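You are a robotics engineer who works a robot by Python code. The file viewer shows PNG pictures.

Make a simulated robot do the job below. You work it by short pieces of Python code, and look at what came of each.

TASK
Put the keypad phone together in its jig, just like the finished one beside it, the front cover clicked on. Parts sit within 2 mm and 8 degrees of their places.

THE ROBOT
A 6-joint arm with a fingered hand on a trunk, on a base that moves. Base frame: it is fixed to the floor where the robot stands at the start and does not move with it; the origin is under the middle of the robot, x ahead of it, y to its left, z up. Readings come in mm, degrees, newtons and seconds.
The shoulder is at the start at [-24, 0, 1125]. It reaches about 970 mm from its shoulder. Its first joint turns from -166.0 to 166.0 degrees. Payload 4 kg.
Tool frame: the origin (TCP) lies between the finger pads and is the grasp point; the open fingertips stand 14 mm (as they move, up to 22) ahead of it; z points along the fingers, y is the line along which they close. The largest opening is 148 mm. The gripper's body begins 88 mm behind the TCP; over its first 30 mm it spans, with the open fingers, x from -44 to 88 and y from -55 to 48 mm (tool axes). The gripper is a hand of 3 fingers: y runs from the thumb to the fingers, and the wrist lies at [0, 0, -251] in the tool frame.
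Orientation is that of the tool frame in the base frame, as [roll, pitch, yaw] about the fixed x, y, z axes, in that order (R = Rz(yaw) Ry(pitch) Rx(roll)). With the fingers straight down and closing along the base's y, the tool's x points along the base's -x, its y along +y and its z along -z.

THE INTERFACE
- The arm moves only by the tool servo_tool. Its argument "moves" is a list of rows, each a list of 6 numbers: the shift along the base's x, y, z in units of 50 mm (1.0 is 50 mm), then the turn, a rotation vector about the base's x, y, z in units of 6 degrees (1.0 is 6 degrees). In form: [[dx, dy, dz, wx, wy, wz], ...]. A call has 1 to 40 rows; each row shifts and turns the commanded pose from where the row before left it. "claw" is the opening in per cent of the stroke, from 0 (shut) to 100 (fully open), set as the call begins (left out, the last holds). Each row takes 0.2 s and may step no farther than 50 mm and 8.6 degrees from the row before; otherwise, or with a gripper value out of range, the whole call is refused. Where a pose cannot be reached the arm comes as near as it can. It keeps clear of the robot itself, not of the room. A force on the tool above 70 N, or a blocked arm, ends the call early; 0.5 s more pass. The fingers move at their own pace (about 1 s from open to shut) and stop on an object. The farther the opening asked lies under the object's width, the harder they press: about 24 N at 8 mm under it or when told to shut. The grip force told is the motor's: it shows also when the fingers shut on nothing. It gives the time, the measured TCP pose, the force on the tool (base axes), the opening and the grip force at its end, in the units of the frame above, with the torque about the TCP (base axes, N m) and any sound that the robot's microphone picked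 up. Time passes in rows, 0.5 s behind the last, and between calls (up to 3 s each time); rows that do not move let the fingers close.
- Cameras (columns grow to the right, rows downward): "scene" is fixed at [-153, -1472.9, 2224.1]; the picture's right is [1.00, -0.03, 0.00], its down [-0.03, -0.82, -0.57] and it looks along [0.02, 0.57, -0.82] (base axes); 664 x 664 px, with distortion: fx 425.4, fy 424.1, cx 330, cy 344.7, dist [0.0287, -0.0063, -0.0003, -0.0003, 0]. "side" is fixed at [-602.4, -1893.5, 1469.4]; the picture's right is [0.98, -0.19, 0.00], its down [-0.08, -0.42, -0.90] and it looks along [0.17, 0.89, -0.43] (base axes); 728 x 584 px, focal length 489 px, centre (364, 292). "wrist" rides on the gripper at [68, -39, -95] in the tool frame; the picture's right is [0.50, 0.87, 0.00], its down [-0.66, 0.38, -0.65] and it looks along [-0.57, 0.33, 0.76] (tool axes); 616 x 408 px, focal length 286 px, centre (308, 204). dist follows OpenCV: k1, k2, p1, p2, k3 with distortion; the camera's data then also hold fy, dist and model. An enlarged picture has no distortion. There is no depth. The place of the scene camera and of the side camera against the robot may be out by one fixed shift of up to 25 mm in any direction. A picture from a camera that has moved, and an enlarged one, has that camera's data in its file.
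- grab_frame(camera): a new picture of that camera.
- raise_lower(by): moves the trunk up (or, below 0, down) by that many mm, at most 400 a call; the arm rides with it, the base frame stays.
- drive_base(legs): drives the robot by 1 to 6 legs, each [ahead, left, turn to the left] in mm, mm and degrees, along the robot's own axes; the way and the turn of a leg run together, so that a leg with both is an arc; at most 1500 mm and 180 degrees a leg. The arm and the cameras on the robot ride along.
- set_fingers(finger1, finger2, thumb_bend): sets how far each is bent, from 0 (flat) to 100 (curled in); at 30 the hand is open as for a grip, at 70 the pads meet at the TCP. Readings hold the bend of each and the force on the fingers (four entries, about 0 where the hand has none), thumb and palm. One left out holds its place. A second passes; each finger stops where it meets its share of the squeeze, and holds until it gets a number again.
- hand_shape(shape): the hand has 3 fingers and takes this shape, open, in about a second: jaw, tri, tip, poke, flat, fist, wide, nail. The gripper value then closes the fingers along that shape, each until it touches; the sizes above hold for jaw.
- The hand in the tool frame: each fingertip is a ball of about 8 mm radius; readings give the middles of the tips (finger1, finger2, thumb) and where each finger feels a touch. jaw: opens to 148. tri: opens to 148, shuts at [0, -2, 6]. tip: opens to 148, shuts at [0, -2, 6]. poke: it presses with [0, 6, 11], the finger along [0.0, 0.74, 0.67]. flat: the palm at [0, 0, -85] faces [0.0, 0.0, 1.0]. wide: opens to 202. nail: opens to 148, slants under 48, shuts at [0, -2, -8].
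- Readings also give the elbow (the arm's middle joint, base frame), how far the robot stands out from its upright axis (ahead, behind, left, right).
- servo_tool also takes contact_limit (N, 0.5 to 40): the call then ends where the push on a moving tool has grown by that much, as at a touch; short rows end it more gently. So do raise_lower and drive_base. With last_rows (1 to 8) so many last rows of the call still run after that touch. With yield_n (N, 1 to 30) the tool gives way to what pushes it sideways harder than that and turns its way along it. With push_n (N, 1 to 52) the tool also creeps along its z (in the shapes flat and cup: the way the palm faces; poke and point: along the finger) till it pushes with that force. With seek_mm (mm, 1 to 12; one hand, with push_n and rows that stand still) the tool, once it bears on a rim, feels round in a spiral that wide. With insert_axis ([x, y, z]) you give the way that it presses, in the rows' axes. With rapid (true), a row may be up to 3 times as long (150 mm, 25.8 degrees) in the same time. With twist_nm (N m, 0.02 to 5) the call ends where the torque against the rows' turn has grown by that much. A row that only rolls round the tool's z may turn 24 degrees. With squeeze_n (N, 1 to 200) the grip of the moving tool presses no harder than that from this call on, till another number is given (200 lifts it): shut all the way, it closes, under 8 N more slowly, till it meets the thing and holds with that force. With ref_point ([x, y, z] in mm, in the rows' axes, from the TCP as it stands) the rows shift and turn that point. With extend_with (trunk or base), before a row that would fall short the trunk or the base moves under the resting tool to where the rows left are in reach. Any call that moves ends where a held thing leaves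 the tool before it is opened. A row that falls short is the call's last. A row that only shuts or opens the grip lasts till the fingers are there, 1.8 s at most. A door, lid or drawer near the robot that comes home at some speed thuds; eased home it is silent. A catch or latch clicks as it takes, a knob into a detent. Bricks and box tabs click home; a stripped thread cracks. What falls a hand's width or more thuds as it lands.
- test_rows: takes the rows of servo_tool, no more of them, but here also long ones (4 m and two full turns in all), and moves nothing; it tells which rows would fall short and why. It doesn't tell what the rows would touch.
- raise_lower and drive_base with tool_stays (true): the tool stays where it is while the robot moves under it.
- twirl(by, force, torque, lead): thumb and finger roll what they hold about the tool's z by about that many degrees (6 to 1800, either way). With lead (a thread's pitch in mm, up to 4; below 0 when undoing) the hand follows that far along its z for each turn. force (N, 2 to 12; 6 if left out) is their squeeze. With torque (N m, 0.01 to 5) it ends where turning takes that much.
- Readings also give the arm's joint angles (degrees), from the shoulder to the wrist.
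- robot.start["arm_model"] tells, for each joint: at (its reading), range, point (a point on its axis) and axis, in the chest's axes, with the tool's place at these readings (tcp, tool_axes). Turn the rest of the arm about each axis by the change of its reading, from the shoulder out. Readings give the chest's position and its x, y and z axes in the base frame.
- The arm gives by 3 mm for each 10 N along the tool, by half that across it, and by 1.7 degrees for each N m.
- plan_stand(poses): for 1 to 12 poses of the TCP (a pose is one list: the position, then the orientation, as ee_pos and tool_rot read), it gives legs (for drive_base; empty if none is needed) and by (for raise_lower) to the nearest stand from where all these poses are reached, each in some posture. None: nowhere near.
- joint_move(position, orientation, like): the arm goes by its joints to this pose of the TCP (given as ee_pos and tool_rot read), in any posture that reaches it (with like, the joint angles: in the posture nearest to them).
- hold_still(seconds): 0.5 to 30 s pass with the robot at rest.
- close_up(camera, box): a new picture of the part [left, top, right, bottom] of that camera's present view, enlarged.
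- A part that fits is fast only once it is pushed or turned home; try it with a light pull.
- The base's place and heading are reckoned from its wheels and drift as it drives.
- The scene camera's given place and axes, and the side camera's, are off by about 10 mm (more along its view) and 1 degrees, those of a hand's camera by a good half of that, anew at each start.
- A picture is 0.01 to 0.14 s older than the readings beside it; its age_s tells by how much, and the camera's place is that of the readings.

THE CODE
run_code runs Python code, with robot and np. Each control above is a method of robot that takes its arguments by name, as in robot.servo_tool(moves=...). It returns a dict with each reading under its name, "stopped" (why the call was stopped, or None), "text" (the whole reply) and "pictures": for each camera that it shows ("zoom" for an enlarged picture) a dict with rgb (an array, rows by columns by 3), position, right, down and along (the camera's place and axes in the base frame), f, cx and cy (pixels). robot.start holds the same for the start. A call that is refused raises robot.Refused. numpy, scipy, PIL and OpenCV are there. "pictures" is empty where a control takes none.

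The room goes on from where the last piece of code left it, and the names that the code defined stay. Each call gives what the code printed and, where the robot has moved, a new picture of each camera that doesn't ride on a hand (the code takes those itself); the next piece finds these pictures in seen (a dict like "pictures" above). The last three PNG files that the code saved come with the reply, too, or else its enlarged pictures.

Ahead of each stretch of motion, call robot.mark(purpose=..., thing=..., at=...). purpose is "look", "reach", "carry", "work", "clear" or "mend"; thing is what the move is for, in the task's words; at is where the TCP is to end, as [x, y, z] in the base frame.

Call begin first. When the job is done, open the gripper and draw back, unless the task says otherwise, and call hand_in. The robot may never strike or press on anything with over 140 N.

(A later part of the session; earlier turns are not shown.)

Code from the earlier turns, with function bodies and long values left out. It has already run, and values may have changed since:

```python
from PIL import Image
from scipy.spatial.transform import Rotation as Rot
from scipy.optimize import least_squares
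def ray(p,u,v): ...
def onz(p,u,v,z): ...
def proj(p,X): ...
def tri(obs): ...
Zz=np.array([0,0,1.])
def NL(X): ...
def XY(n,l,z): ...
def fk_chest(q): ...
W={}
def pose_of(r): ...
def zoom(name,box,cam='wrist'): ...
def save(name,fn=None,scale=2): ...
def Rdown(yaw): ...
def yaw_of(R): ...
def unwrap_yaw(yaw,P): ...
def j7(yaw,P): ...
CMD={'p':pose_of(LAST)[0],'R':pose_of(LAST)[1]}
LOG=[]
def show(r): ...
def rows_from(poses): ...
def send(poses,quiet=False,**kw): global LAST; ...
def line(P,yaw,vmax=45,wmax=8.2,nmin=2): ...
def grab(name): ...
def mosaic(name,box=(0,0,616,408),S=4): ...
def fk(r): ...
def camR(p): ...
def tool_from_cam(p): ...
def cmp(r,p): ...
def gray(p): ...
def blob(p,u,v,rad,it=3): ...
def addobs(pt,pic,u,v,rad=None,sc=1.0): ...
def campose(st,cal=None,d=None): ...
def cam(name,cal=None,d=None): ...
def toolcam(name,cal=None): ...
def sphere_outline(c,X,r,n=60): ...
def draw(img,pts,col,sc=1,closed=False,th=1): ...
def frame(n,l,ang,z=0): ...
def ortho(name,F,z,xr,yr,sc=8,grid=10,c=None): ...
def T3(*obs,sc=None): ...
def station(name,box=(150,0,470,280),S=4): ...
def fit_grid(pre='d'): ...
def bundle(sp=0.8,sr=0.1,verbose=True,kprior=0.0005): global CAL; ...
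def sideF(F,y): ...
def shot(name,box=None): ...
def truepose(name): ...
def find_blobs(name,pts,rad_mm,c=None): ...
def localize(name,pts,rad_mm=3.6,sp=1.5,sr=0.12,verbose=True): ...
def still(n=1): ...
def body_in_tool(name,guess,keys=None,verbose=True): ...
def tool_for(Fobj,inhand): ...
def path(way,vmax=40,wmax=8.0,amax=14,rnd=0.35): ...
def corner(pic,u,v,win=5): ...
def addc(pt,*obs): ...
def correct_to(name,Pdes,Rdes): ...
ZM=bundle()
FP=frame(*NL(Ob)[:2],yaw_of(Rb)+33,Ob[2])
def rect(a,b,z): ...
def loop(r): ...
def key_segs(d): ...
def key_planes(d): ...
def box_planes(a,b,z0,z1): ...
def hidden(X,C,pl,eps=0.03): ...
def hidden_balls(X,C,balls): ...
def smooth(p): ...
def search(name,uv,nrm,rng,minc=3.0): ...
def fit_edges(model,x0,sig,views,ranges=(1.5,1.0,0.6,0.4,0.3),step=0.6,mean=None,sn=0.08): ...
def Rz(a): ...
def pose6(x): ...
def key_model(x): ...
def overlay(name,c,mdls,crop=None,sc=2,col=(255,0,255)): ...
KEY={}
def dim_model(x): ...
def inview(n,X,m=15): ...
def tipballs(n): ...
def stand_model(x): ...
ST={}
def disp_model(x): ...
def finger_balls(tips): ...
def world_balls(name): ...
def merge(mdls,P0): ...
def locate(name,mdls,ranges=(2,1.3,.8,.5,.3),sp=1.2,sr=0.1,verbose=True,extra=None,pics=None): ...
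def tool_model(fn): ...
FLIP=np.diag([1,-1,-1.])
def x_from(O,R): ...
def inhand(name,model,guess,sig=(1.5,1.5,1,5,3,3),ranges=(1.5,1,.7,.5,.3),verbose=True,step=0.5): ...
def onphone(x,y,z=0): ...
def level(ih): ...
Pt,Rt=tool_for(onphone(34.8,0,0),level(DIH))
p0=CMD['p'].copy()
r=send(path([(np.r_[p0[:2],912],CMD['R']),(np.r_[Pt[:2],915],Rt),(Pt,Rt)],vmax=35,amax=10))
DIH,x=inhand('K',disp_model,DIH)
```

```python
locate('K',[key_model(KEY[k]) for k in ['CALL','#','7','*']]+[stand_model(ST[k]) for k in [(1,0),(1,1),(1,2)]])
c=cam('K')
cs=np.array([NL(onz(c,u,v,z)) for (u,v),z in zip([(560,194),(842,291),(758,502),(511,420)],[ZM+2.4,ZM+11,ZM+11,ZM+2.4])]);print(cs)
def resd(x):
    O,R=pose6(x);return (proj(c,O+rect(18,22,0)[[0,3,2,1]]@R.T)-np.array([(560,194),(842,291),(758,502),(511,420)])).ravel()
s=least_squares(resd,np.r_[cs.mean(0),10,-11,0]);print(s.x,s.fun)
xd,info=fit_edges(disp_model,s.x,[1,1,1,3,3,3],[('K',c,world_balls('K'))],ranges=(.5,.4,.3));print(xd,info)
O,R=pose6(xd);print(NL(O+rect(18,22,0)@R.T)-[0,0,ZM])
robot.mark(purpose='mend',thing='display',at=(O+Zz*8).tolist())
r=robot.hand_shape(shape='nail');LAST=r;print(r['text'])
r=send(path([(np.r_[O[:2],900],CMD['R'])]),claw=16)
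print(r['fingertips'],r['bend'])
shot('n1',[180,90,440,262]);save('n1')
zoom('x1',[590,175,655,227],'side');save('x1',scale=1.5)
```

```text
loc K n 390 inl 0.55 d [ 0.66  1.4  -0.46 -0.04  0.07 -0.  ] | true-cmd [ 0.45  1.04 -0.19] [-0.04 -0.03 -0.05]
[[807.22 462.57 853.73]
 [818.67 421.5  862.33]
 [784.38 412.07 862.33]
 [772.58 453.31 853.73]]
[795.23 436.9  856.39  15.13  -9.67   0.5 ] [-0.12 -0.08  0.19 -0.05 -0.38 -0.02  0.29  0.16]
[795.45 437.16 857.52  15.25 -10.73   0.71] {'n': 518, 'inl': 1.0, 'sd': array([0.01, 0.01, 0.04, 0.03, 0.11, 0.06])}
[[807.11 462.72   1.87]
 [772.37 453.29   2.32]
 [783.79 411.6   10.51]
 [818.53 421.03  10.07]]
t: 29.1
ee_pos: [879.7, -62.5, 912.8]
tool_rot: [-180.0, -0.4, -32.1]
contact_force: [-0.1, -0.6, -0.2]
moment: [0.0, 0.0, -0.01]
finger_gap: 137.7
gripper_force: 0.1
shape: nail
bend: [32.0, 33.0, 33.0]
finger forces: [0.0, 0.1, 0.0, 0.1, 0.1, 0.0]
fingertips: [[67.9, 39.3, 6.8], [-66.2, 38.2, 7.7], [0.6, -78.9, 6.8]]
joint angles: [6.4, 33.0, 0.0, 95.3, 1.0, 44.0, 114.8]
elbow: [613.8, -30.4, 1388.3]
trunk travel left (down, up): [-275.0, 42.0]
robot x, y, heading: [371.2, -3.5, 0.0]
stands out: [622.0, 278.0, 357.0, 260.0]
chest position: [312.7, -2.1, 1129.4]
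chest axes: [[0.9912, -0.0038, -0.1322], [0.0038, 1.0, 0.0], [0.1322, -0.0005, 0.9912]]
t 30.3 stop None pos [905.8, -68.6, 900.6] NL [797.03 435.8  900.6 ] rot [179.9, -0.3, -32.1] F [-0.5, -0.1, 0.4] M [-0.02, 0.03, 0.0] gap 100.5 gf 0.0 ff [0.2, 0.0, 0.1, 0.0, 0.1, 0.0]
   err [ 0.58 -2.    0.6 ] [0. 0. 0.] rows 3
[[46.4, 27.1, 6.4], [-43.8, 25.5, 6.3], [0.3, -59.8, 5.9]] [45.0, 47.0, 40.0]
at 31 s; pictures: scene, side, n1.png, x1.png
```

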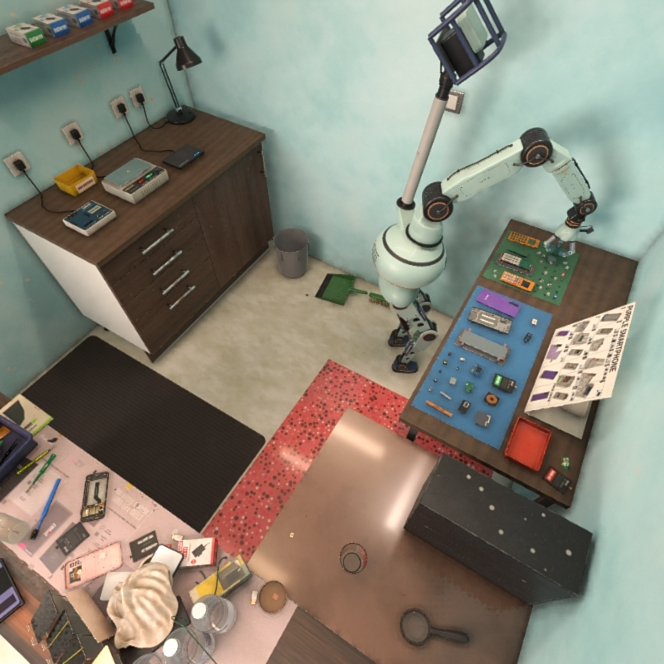

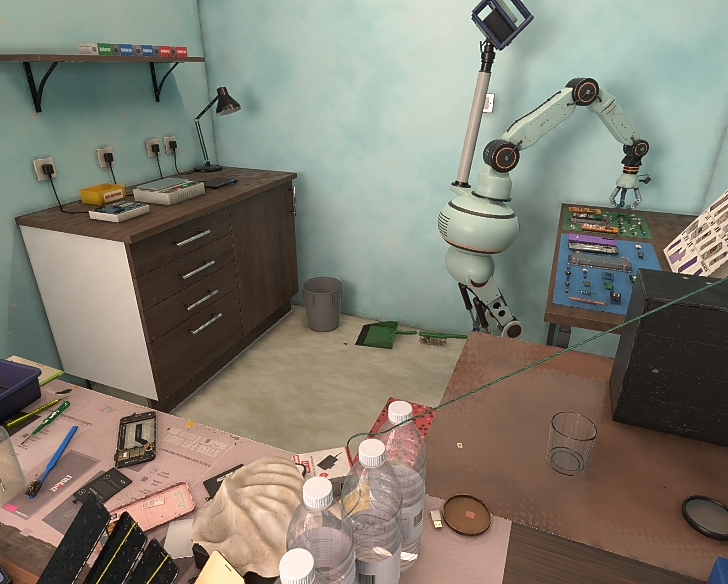

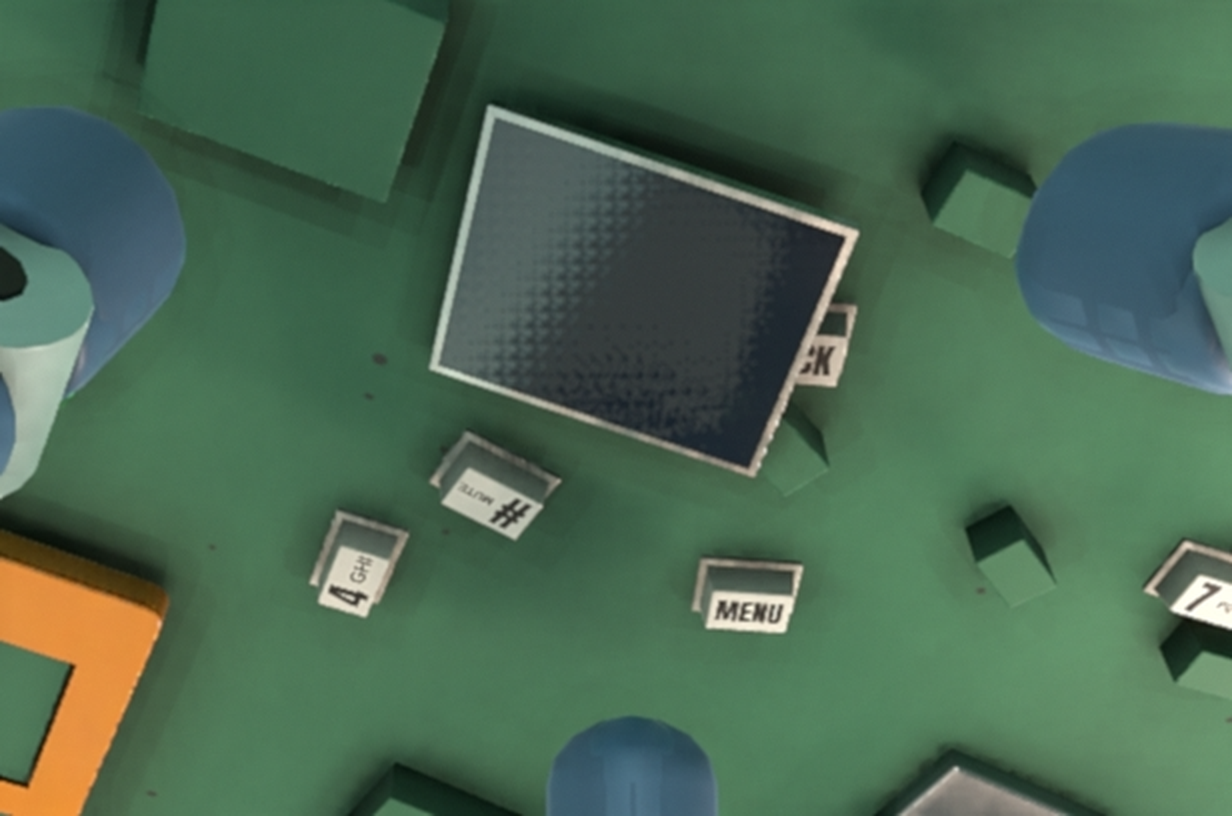

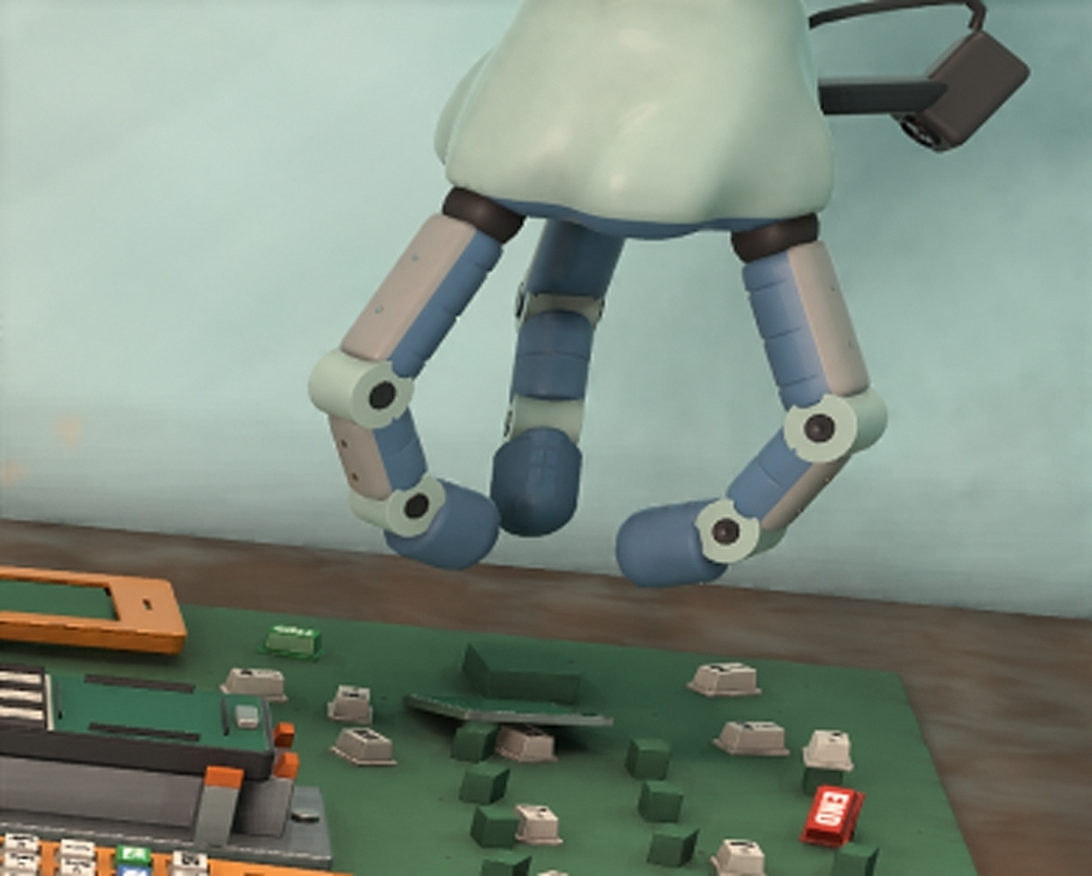

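```python
r=robot.hold_still(seconds=0.5);LAST=r;print(r['text'])
shot('n1',[180,110,440,282]);save('n1')
zoom('x1',[605,198,645,222],'side');save('x1',scale=1.5)
zoom('x2',[535,225,580,270],'scene');save('x2',scale=1.5)
```

```text
t: 31.9
ee_pos: [905.9, -68.6, 900.7]
tool_rot: [-180.0, -0.4, -32.1]
contact_force: [0.0, 0.0, -1.2]
mean force: [-0.25, -0.03, -0.12]
moment: [0.0, 0.01, -0.01]
finger_gap: 24.4
gripper_force: 0.1
shape: nail
bend: [70.0, 70.0, 56.0]
finger forces: [0.0, 0.0, 0.0, 0.0, 0.1, 0.1]
fingertips: [[15.9, 10.0, -8.0], [-16.4, 10.2, -6.8], [0.1, -21.3, -7.7]]
joint angles: [6.6, 37.2, 0.0, 89.4, 1.0, 45.6, 114.6]
elbow: [637.0, -34.7, 1363.1]
trunk travel left (down, up): [-275.0, 42.0]
robot x, y, heading: [371.2, -3.5, 0.0]
stands out: [646.0, 278.0, 357.0, 260.0]
chest position: [312.7, -2.1, 1129.4]
chest axes: [[0.9912, -0.0038, -0.1322], [0.0038, 1.0, 0.0], [0.1322, -0.0005, 0.9912]]
at 32 s; pictures: scene, side, n1.png, x1.png, x2.png
```

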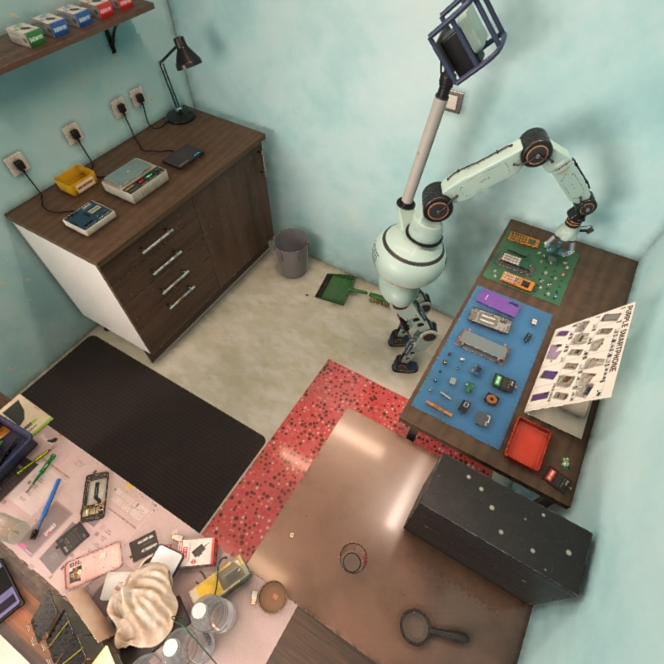

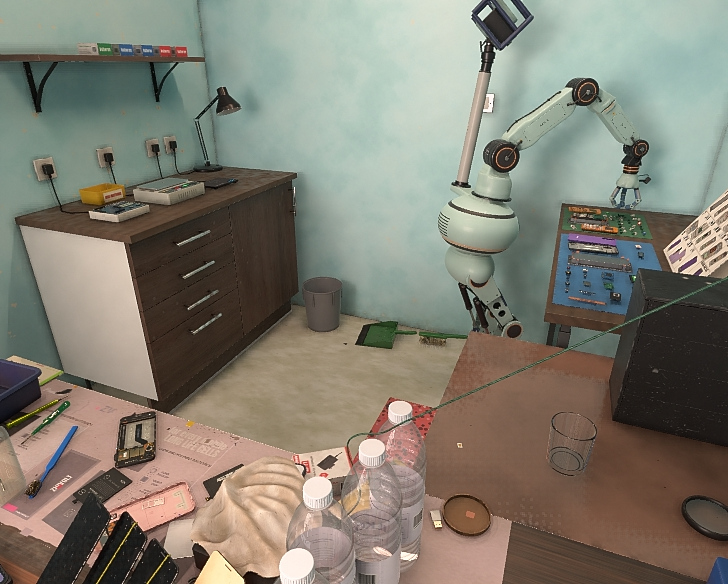

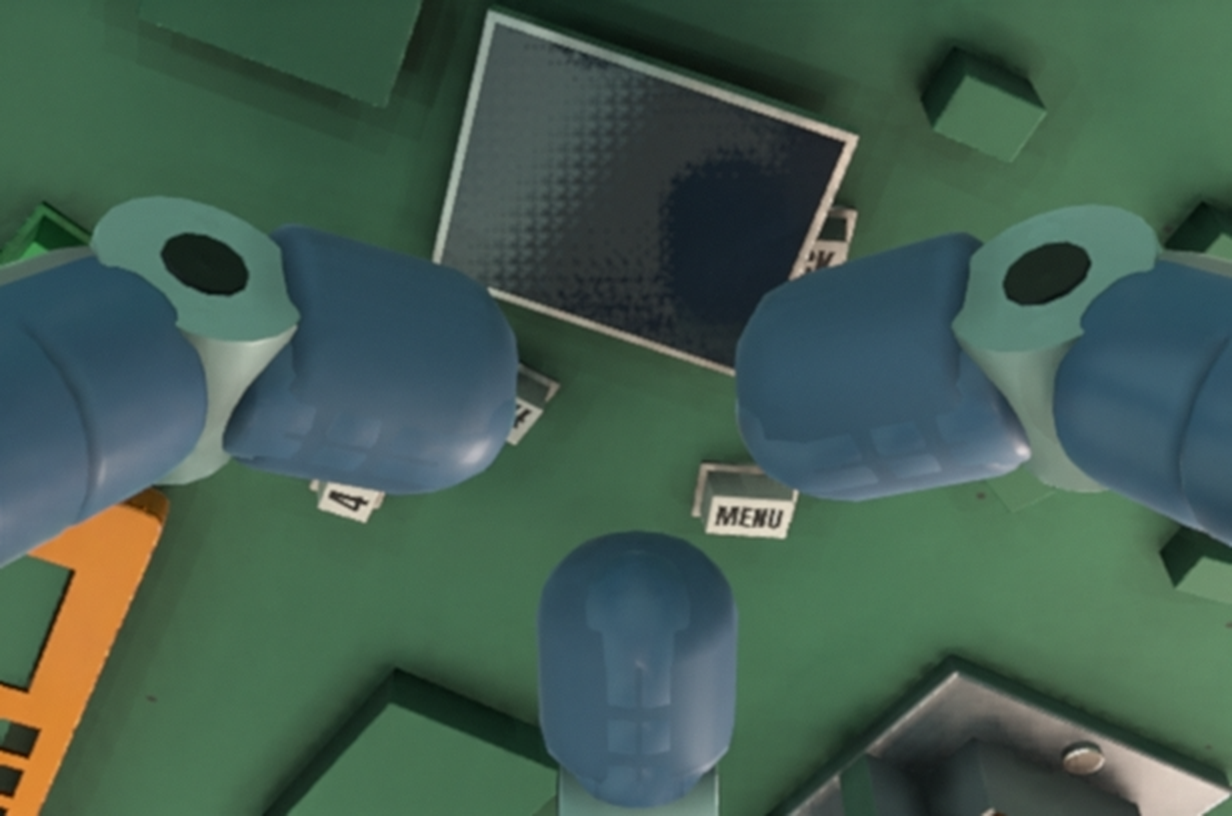

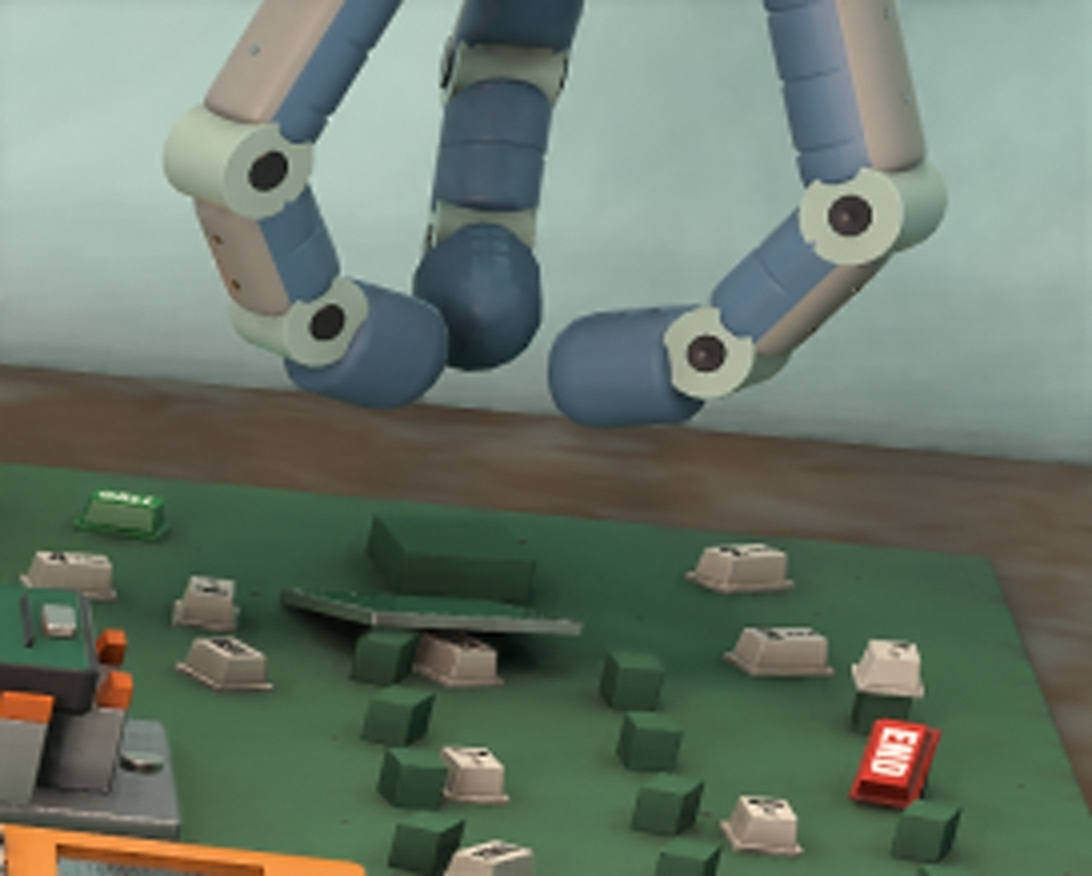

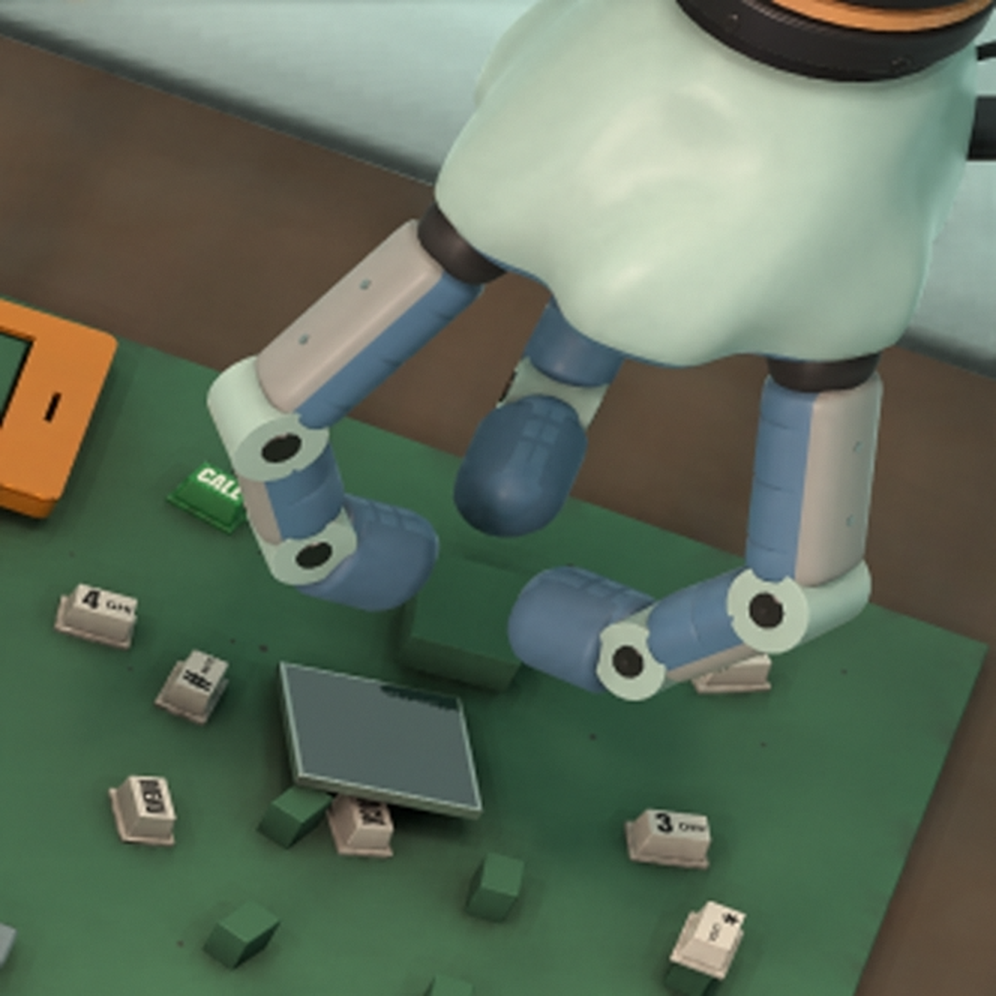

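```python
def cap(name,u,v,fi,off=9.5):
    c=toolcam(name);o,d=ray(c,u,v)
    az=np.radians(30 if fi==0 else -90);rad=np.array([np.cos(az),np.sin(az),0]);n=np.array([-rad[1],rad[0],0])
    if n@o<0:n=-n
    X=o+d*(off-n@o)/(n@d);return np.array([X@rad,X[2]])
for nm,name,f1,th in (('nail24','n1',[(1047/2,272/2)],[(205/2,264/2)]),('jaw shut','K',[(840,596),(1068,722)],[(518,653),(258,731)]),('jaw53','I',[(973,266),(1190,405)],[(360,312),(93,408)]),('jaw40 load','j',[(1081/2,304/2)],[(281/2,387/2)])):
    print(nm,'f1',[cap(name,*p,0) for p in f1],'thumb',[cap(name,*p,2) for p in th],W[name]['tips'].tolist())
```

```text
nail24 f1 [array([ 40.35, -15.8 ])] thumb [array([ 42.48, -15.79])] [[15.9, 10.0, -8.0], [-16.4, 10.2, -6.8], [0.1, -21.3, -7.7]]
jaw shut f1 [array([29.8 , -9.73]), array([ 44.44, -39.05])] thumb [array([ 21.43, -14.14]), array([ 42.96, -38.85])] [[19.2, 11.1, 6.7], [-16.7, 8.6, 5.7], [-0.4, -20.4, 5.9]]
jaw53 f1 [array([ 49.97, -11.37]), array([ 58.84, -42.99])] thumb [array([ 43.68, -15.69]), array([ 60.42, -43.65])] [[29.8, 18.1, 5.6], [-30.6, 18.2, 5.9], [-0.2, -34.5, 5.6]]
jaw40 load f1 [array([ 44.43, -10.31])] thumb [array([ 36.67, -15.25])] [[25.5, 13.6, 5.1], [-22.8, 13.1, 5.6], [-0.2, -26.6, 5.5]]
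at 32 s; pictures: none, as the robot has not moved
```

```python
def obox(n,l,ang,hx,hy,z0,z1): return (np.array([n,l]),np.radians(ang),np.array([hx,hy]),z0,z1)
def obstacles(skip=(),with_disp=True):
    ob={}
    for k,x in ST.items(): ob[f'st{k}']=obox(x[0],x[1],x[2],3.3,5.5,0,8)
    for k,x in KEY.items():
        if k in skip or k in PLACED: continue
        z=x[2]-ZM
        if k=='END' and not ENDFLAT: ob[k]=obox(861,357,-30,5.3,8,0,14);continue
        ob[k]=obox(x[0],x[1],x[3],4.0,6.2,z,z+6.2)
    ob['dstand']=obox(806.4,484.3,1.65,14,18,0,8)
    ob['bstand']=obox(651.9,409.1,-4.2,60,23,0,8)
    ob['jigbase']=obox(666.5,314.1,0,81.5,32,0,4.5);ob['jig']=obox(666.5,314.1,0,71,31,0,29)
    ob['fin']=obox(707.5,216,-1.3,66.5,28.5,0,12);ob['cover']=obox(653,496,3,66.5,28.5,0,10)
    if with_disp: ob['disp']=obox(795.4,437.2,15.25,18,22,0,9)
    return ob
PLACED={};ENDFLAT=False
def boxdist(b,P):
    c,a,h,z0,z1=b;d=P[:,:2]-c;q=np.c_[d[:,0]*np.cos(a)+d[:,1]*np.sin(a),-d[:,0]*np.sin(a)+d[:,1]*np.cos(a)]
    e=np.c_[(np.abs(q)-h).clip(0),np.maximum(P[:,2]-z1,z0-P[:,2]).clip(0)];return np.linalg.norm(e,axis=1)
def finger_pts(ctr,thumbdir,Rs,zc,shape):
    """ball centres along the three finger ends; ctr in NL, thumbdir in degrees from N, Rs=(thumb,fingers)"""
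    out=[]
    for i,da in enumerate((0,120,-120)):
        a=np.radians(thumbdir+da);u=np.array([np.cos(a),np.sin(a)])
        dr,dz=((21.5,8) if shape=='nail' else ((12,19.5) if i==0 else (18,14.5)))
        for R in Rs[min(i,1)]:
            for s in np.linspace(0,1,7): out.append(np.r_[ctr+u*(R+dr*s),zc+dz*s])
    return np.array(out)
def grip_clear(k,psi,c,shape,R0=18,side=0,ob=None):
    x=KEY[k];td=x[3]+psi;u=np.array([np.cos(np.radians(td)),np.sin(np.radians(td))]);v=np.array([-u[1],u[0]])
    ctr=x[:2]+u*c+v*side;half=(3.64,5.9) if psi%180==0 else (5.9,3.64)
    Rt=half[0]+7-c
    Rf=next(R for R in np.arange(R0,7,-.25) if np.hypot(max(0,.866*R-half[1]),max(0,abs(.5*R-c)-half[0]))<7 or R<8.2)
    P=finger_pts(ctr,td,(np.linspace(max(8,min(Rt,R0)),R0,3),np.linspace(Rf,R0,4)),x[2]-ZM+7.5,shape)
    ob=ob or obstacles(skip=(k,),with_disp=False)
    d={n:boxdist(b,P).min()-8 for n,b in ob.items()};n=min(d,key=d.get);return round(float(d[n]),1),n
for k in KEY:
    if k in('END',): continue
    x=KEY[k];print(k,round(x[3]))
    for shape in ('nail','jaw'):
        print('    ',shape,[(psi,*max([grip_clear(k,psi,c,shape) for c in ((-2,-1,0) if psi%180==0 else (0,1,2,3))]),round(j7(x[3]+psi-33+270,XY(*x[:3])))) for psi in (0,180,90,270)])
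```

```text
6 69
     nail [(0, 1.2, '0', 114), (180, -7.1, 'fin', -66), (90, -3.9, 'fin', 24), (270, -7.1, 'fin', -156)]
     jaw [(0, 3.9, '0', 114), (180, -3.9, 'fin', -66), (90, 2.4, 'fin', 24), (270, -1.6, 'fin', -156)]
0 -66
     nail [(0, -2.7, '6', -106), (180, -5.8, 'fin', 74), (90, -3.7, '6', 164), (270, -1.0, 'fin', -16)]
     jaw [(0, 0.5, '6', -106), (180, -0.2, 'fin', 74), (90, -2.8, '6', 164), (270, 4.9, '6', -16)]
OK -9
     nail [(0, 2.3, 'st(2, 5)', -170), (180, 2.3, 'st(2, 5)', 10), (90, 2.3, 'st(2, 5)', 100), (270, 2.3, 'st(2, 5)', -80)]
     jaw [(0, 2.3, 'st(2, 5)', -170), (180, 2.3, 'st(2, 5)', 10), (90, 2.3, 'st(2, 5)', 100), (270, 2.3, 'st(2, 5)', -80)]
1 9
     nail [(0, -5.9, 'st(1, 5)', 173), (180, -5.9, 'st(1, 5)', -7), (90, -8.0, 'st(1, 5)', 83), (270, -1.6, 'st(2, 4)', -97)]
     jaw [(0, -5.9, 'st(1, 5)', 173), (180, -5.9, 'st(1, 5)', -7), (90, -8.0, 'st(1, 5)', 83), (270, 0.2, 'st(1, 5)', -97)]
9 -13
     nail [(0, -4.8, 'fin', -162), (180, -8.0, 'st(0, 4)', 18), (90, -8.0, 'fin', 108), (270, -8.0, 'st(0, 4)', -72)]
     jaw [(0, -1.0, 'st(0, 4)', -162), (180, -8.0, 'st(0, 4)', 18), (90, -4.9, 'fin', 108), (270, -8.0, 'st(0, 4)', -72)]
5 115
     nail [(0, -8.0, 'st(1, 3)', 72), (180, -2.0, 'TORCH', -108), (90, -6.6, 'st(1, 3)', -18), (270, -6.5, 'st(1, 3)', 162)]
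     jaw [(0, -8.0, 'st(1, 3)', 72), (180, 0.8, 'st(1, 4)', -108), (90, -6.6, 'st(1, 3)', -18), (270, -6.0, 'st(1, 4)', 162)]
TORCH -36
     nail [(0, -2.3, 'st(0, 3)', -135), (180, -8.0, 'st(0, 3)', 45), (90, -5.3, 'st(0, 3)', 135), (270, -8.0, 'st(0, 3)', -45)]
     jaw [(0, -2.3, 'st(0, 3)', -135), (180, -8.0, 'st(0, 3)', 45), (90, -5.3, 'st(0, 3)', 135), (270, -8.0, 'st(0, 3)', -45)]
8 4
     nail [(0, -6.7, 'st(2, 2)', -172), (180, -8.0, 'st(1, 2)', 8), (90, -2.4, 'st(1, 2)', 98), (270, -8.0, 'st(1, 2)', -82)]
     jaw [(0, -4.8, 'st(2, 2)', -172), (180, -8.0, 'st(1, 2)', 8), (90, -2.4, 'st(1, 2)', 98), (270, -8.0, 'st(1, 2)', -82)]
7 11
     nail [(0, -7.2, 'st(0, 2)', -175), (180, -5.8, 'st(0, 2)', 5), (90, -8.0, 'st(0, 2)', 95), (270, -1.5, 'st(1, 1)', -85)]
     jaw [(0, -7.2, 'st(0, 2)', -175), (180, -5.8, 'st(0, 2)', 5), (90, -8.0, 'st(0, 2)', 95), (270, 0.4, 'st(0, 2)', -85)]
MENU 25
     nail [(0, -5.7, 'st(0, 0)', 177), (180, -1.6, 'st(0, 1)', -3), (90, 1.1, 'st(0, 0)', 87), (270, 0.6, 'st(0, 1)', -93)]
     jaw [(0, -2.3, 'st(0, 0)', 177), (180, 1.3, 'st(0, 1)', -3), (90, 2.0, 'st(0, 0)', 87), (270, 3.7, 'st(0, 0)', -93)]
BACK 25
     nail [(0, 0.6, 'st(0, 0)', 178), (180, -8.0, 'st(0, 0)', -2), (90, -6.0, 'st(0, 0)', 88), (270, -6.2, 'st(0, 0)', -92)]
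     jaw [(0, 0.6, 'st(0, 0)', 178), (180, -8.0, 'st(0, 0)', -2), (90, -6.0, 'st(0, 0)', 88), (270, -6.2, 'st(0, 0)', -92)]
# 177
     nail [(0, -1.8, '4', 30), (180, 0.7, '4', -150), (90, -6.2, '4', -60), (270, 0.6, 'BACK', 120)]
     jaw [(0, -1.6, '4', 30), (180, 1.0, '4', -150), (90, -6.2, '4', -60), (270, 4.0, '4', 120)]
4 97
     nail [(0, -5.5, '#', 112), (180, 0.9, 'cover', -68), (90, 0.2, '#', 22), (270, -5.9, 'cover', -158)]
     jaw [(0, -5.5, '#', 112), (180, 5.3, 'cover', -68), (90, 1.3, '#', 22), (270, -2.4, 'cover', -158)]
CALL 75
     nail [(0, -6.8, 'cover', 138), (180, -2.2, 'cover', -42), (90, -6.4, 'cover', 48), (270, -1.9, 'cover', -132)]
     jaw [(0, -3.2, 'cover', 138), (180, 3.4, 'cover', -42), (90, 0.4, 'cover', 48), (270, 3.2, 'cover', -132)]
3 111
     nail [(0, -1.3, 'st(1, 0)', 92), (180, -8.0, '*', -88), (90, 3.4, '*', 2), (270, 1.2, 'dstand', -178)]
     jaw [(0, 4.2, 'st(1, 0)', 92), (180, 0.5, '*', -88), (90, 3.9, '*', 2), (270, 5.5, '*', -178)]
2 124
     nail [(0, 9.4, 'dstand', 83), (180, -3.2, 'dstand', -97), (90, -1.5, 'dstand', -7), (270, 7.1, 'dstand', 173)]
     jaw [(0, 13.6, 'dstand', 83), (180, 0.6, 'dstand', -97), (90, 7.0, 'dstand', -7), (270, 8.6, 'dstand', 173)]
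* -1
     nail [(0, 2.2, 'st(2, 0)', -159), (180, 2.1, 'st(2, 0)', 21), (90, 2.1, 'st(2, 0)', 111), (270, 2.0, 'st(2, 0)', -69)]
     jaw [(0, 2.2, 'st(2, 0)', -159), (180, 2.1, 'st(2, 0)', 21), (90, 2.1, 'st(2, 0)', 111), (270, 2.0, 'st(2, 0)', -69)]
at 32 s; pictures: none, as the robot has not moved
```

```python
def finger_balls(tips,r0=10.5):
    out=[]
    for i,t in enumerate(np.array(tips)):
        az=np.radians((30,150,-90)[i]);rad=np.array([np.cos(az),np.sin(az),0])
        nail=t[2]<-2
        j=t+(rad*21.5-Zz*8 if nail else (rad*12-Zz*19.5 if i==2 else rad*18-Zz*14.5))
        out+=[(t,r0),(0.66*t+0.34*j,r0+.5),(0.33*t+0.67*j,11.5),(j,12),(j+rad*7-Zz*13,12),(j+rad*14-Zz*27,13)]
    return out
def grip_pose(k,psi,c,side=0,z=0,dpsi=0):
    x=KEY[k];td=x[3]+psi+dpsi;u=np.array([np.cos(np.radians(td)),np.sin(np.radians(td))]);v=np.array([-u[1],u[0]])
    ctr=x[:2]+u*c+v*side
    return XY(ctr[0],ctr[1],x[2]+z),Rdown(td-33+270)
def near_models(P,rad=70,skip=()):
    n=NL(P);out=[]
    for k,x in KEY.items():
        if k in skip or k in PLACED or (k=='END' and not ENDFLAT): continue
        if np.hypot(*(x[:2]-n[:2]))<rad: out.append(key_model(x))
    for k,x in ST.items():
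        if k in((2,0),(2,5)): continue
        if np.hypot(*(x[:2]-n[:2]))<rad: out.append(stand_model(x))
    return out
print([(dp,c,grip_clear('MENU',90+dp,c,'nail',R0=20,ob=obstacles(skip=('MENU',)))) for dp in (0,) for c in (0,1,2,3)])
Pg,Rg=grip_pose('MENU',90,1.5)
robot.mark(purpose='reach',thing='MENU key',at=Pg.tolist())
r=send(path([(Pg+Zz*38,Rg),(Pg+Zz*22,Rg)],vmax=30,amax=12))
shot('m1',[170,50,450,235]);locate('m1',near_models(Pg,skip=('BACK',)))
x,info=fit_edges(key_model,KEY['MENU'],[1,1,.02,3,.01,.01],[('m1',cam('m1'),world_balls('m1'))],ranges=(.7,.5,.3));print(x,KEY['MENU'],info)
Image.fromarray(overlay('m1',cam('m1'),near_models(Pg),sc=2)).save('o1.png')
```

```text
[(0, 0, (1.0, 'st(0, 0)')), (0, 1, (0.1, 'st(0, 0)')), (0, 2, (-0.7, 'st(0, 0)')), (0, 3, (-1.5, 'st(0, 0)'))]
t 33.5 stop None pos [853.0, -83.0, 873.2] NL [760.59 394.97 873.2 ] rot [179.8, 0.0, -7.9] F [-0.4, -0.2, 0.1] M [0.04, -0.02, -0.04] gap 23.6 gf 0.0 ff [0.0, 0.0, 0.0, 0.1, 0.0, 0.0]
   err [-0.54 -2.21 -0.19] [-0.2   0.03 -0.1 ] rows 6
loc m1 n 362 inl 0.72 d [ 0.23  0.89  0.31 -0.14  0.   -0.09] | true-cmd [ 0.6   0.65 -0.42] [-0.07 -0.15 -0.06]
[760.47 395.76 851.39  25.12   0.    -0.  ] [760.48 395.75 851.39  25.2    0.    -0.  ] {'n': 168, 'inl': 0.94, 'sd': array([0.01, 0.02, 0.02, 0.15, 0.01, 0.01])}
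at 34 s; pictures: scene, side, o1.png
```

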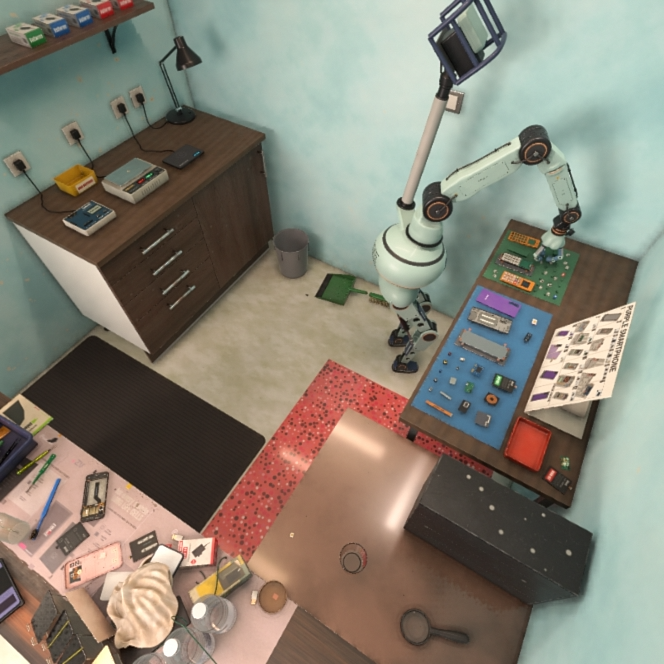

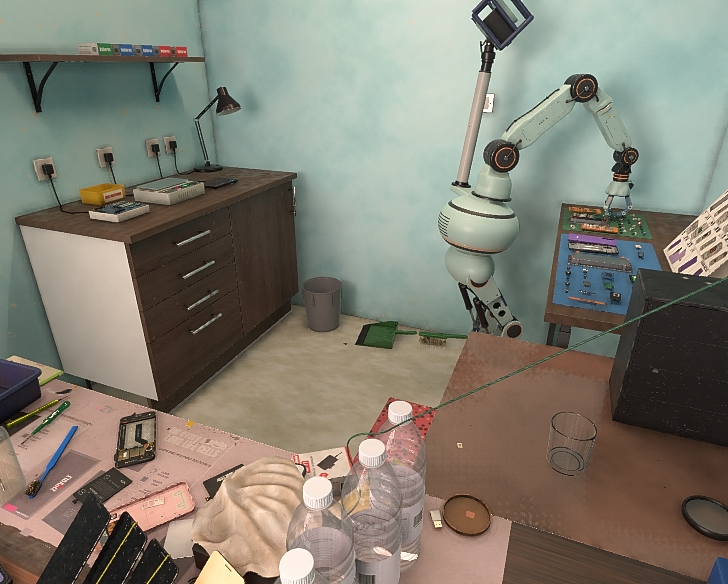

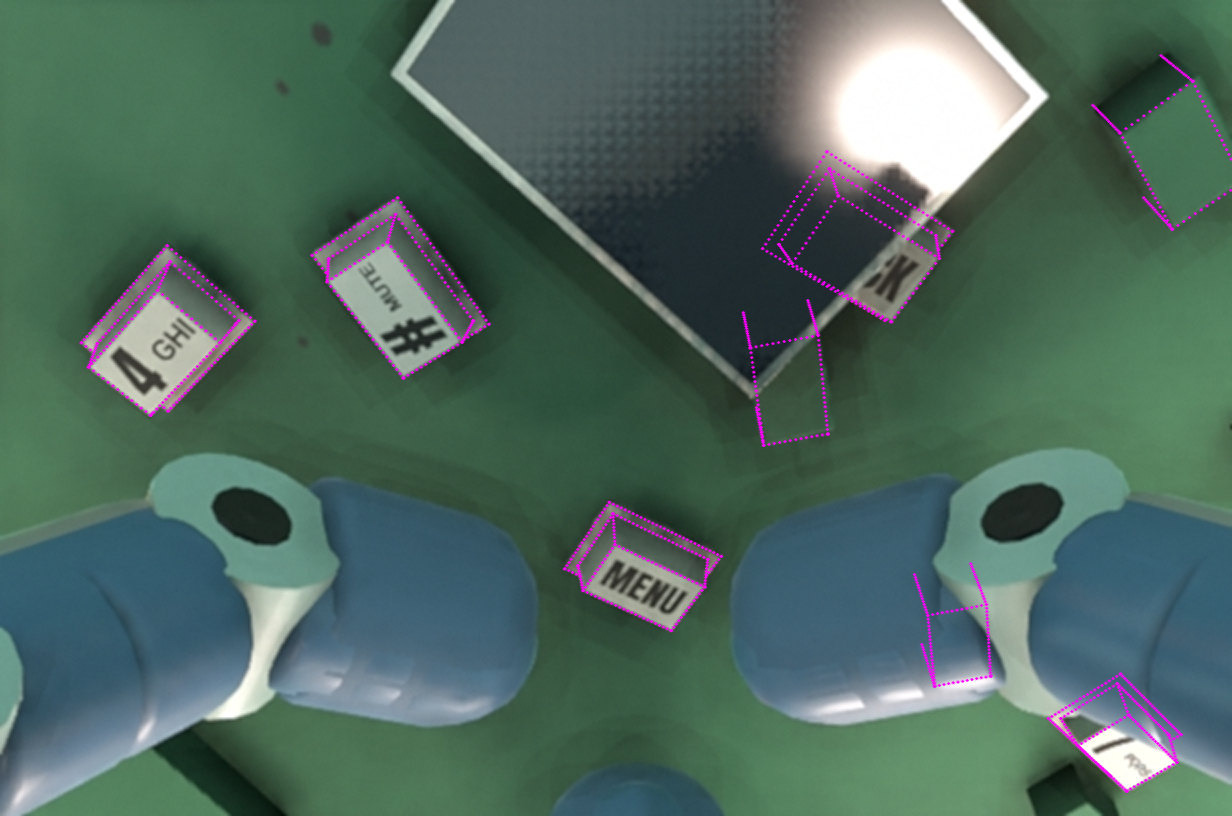

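```python
def send(poses,quiet=False,**kw):
    global LAST
    rows=rows_from(poses)
    r=robot.servo_tool(moves=rows,**kw)
    LAST=r;LOG.append((poses[-1],kw,{k:v for k,v in r.items() if k!='pictures'}))
    if r['stopped']:
        p,R=pose_of(r);CMD['p'],CMD['R']=p+RB,R
    else:
        CMD['p'],CMD['R']=np.array(poses[-1][0]),poses[-1][1]
        if 'push_n' in kw: CMD['p'][2]=(r['ee_pos'][2]+fk(r)[0][2])/2+RB[2]-0.3*kw['push_n']
    if not quiet: print('t',r['t'],'stop',r['stopped'],'NL',NL(np.array(r['ee_pos'])+RB)-[0,0,ZM],'F',r.get('mean force',r['contact_force']),'gap',r['finger_gap'],'gf',r['gripper_force'],'ff',[r['finger forces'][i] for i in (0,1,4)],'tips',r['fingertips'],'touch',r.get('touch'))
    return r
RB=np.array([0.6,2.2,-0.4])
Pg,Rg=grip_pose('MENU',90,0.8,side=0.8)
Pc,Rc=correct_to('m1',Pg,Rg)
r=send([(Pc+Zz*h,Rc) for h in (16,9,5,3.5)])
r=send(still(3),push_n=3)
print(r['text'])
shot('m2',[200,95,420,241]);locate('m2',near_models(Pg,skip=('BACK',)));print(NL(truepose('m2')[0])-[0,0,ZM])
save('m2')
zoom('x1',[595,200,635,228],'side');save('x1',scale=1.5)
```

```text
t 34.6 stop None NL [758.72 393.99   2.97] F [-0.6, 0.9, 0.3] gap 23.6 gf 0.0 ff [0.1, 0.0, 0.0] tips [[17.6, 10.2, -8.2], [-16.4, 10.2, -6.8], [-0.9, -19.5, -8.6]] touch None
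t 35.7 stop None NL [757.67 396.17   0.37] F [-0.19, 0.28, 0.35] gap 23.6 gf 0.1 ff [0.0, 0.1, 0.9] tips [[17.6, 10.2, -8.2], [-16.4, 10.2, -6.8], [-0.9, -19.5, -8.6]] touch [None, None, [-0.2, -19.7, 0.4]]
t: 35.7
ee_pos: [850.6, -82.6, 852.1]
tool_rot: [179.8, -0.1, -7.9]
contact_force: [0.1, -0.3, 1.4]
mean force: [-0.19, 0.28, 0.35]
moment: [0.04, -0.04, 0.01]
finger_gap: 23.6
gripper_force: 0.1
shape: nail
bend: [69.0, 69.0, 57.0]
finger forces: [0.0, 0.1, 0.0, 0.0, 0.9, 0.0]
fingertips: [[17.6, 10.2, -8.2], [-16.4, 10.2, -6.8], [-0.9, -19.5, -8.6]]
touch: [-, -, [-0.2, -19.7, 0.4]]
joint angles: [8.9, 36.8, 0.0, 101.5, 1.9, 34.1, 87.3]
elbow: [631.5, -42.0, 1364.0]
joints allow a turn about the tool's z of: [80.0, -260.0]
trunk travel left (down, up): [-275.0, 42.0]
robot x, y, heading: [371.2, -3.5, 0.0]
stands out: [583.0, 278.0, 357.0, 260.0]
chest position: [312.7, -2.1, 1129.4]
chest axes: [[0.9912, -0.0038, -0.1322], [0.0038, 1.0, 0.0], [0.1322, -0.0005, 0.9912]]
loc m2 n 255 inl 0.44 d [0.15 1.28 0.17 0.   0.01 0.01] | true-cmd [0.09 0.82 0.99] [-0.13 -0.36 -0.23]
[758.9 396.    0.2]
at 36 s; pictures: scene, side, m2.png, x1.png
```

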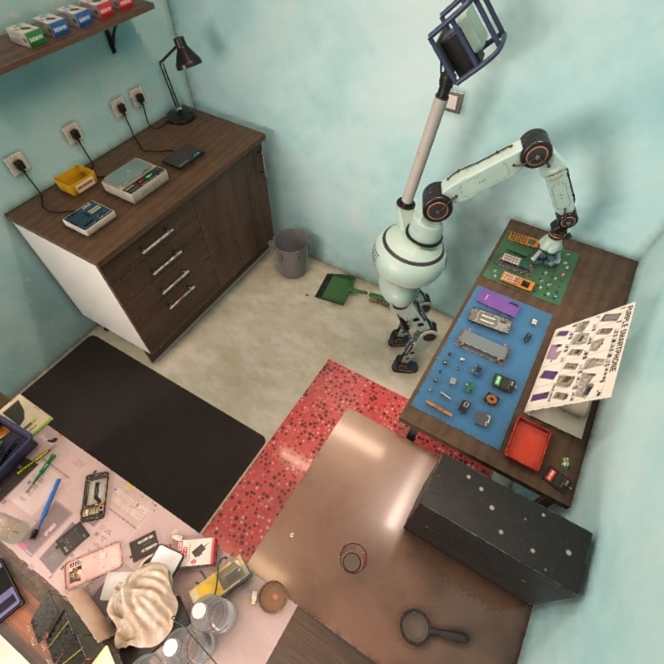

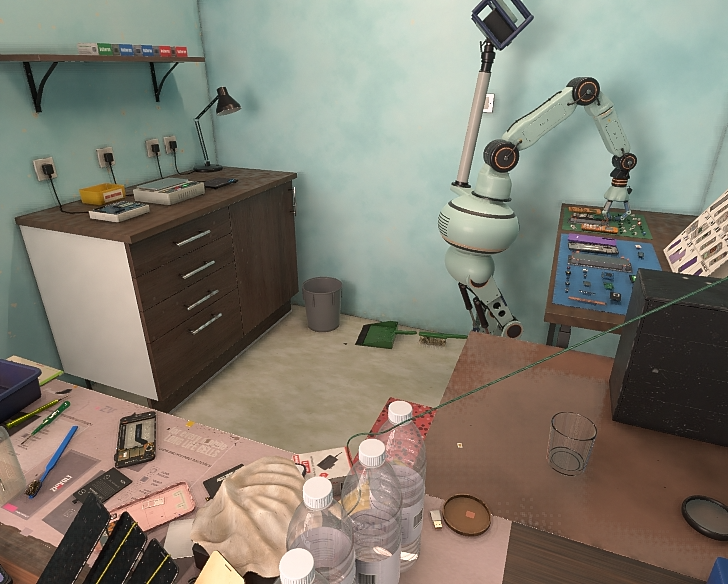

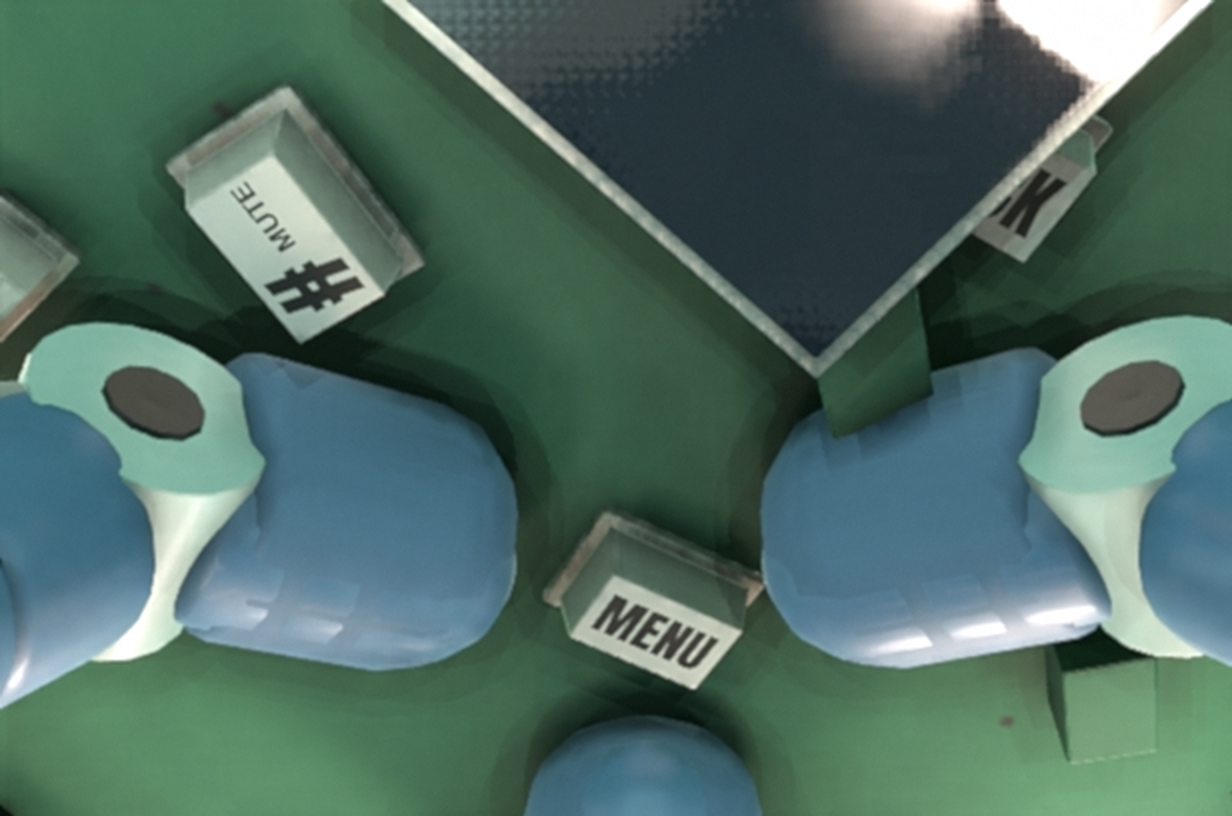

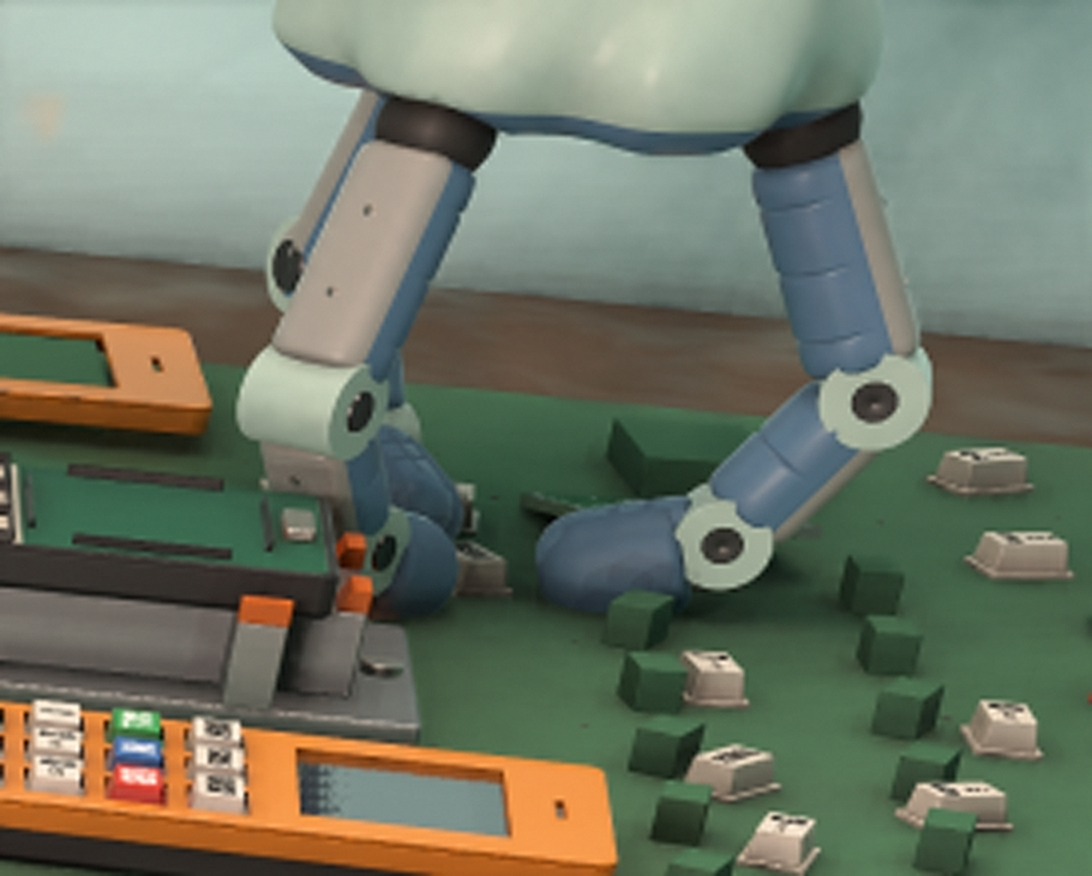

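```python
r=send(still(4),claw=0,squeeze_n=5,push_n=3)
shot('m3',[230,115,390,221]);save('m3')
print(r['text'])
```

```text
t 37.2 stop None NL [757.44 395.78   0.37] F [-0.27, -0.26, 3.02] gap 10.5 gf 4.8 ff [6.0, 5.2, 4.2] tips [[11.7, 6.8, -7.6], [-10.5, 6.3, -8.1], [0.2, -12.2, -7.7]] touch [[6.5, 6.9, -1.0], [-6.3, 7.3, -1.0], [-4.2, -8.3, -2.3]]
t: 37.2
ee_pos: [850.2, -82.8, 852.1]
tool_rot: [179.8, -0.1, -7.9]
contact_force: [0.6, -0.4, 2.8]
mean force: [-0.27, -0.26, 3.02]
moment: [0.01, 0.04, -0.03]
finger_gap: 10.5
gripper_force: 4.8
shape: nail
bend: [72.0, 72.0, 61.0]
finger forces: [6.0, 5.2, 0.0, 0.1, 4.2, 0.0]
fingertips: [[11.7, 6.8, -7.6], [-10.5, 6.3, -8.1], [0.2, -12.2, -7.7]]
touch: [[6.5, 6.9, -1.0], [-6.3, 7.3, -1.0], [-4.2, -8.3, -2.3]]
joint angles: [8.9, 36.8, 0.0, 101.5, 1.9, 34.0, 87.3]
elbow: [631.5, -42.0, 1364.0]
joints allow a turn about the tool's z of: [80.0, -260.0]
trunk travel left (down, up): [-275.0, 42.0]
robot x, y, heading: [371.2, -3.5, 0.0]
stands out: [583.0, 278.0, 357.0, 260.0]
chest position: [312.5, -2.1, 1129.4]
chest axes: [[0.9912, -0.0038, -0.1321], [0.0038, 1.0, 0.0], [0.1321, -0.0005, 0.9912]]
at 37 s; pictures: scene, side, m3.png
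```

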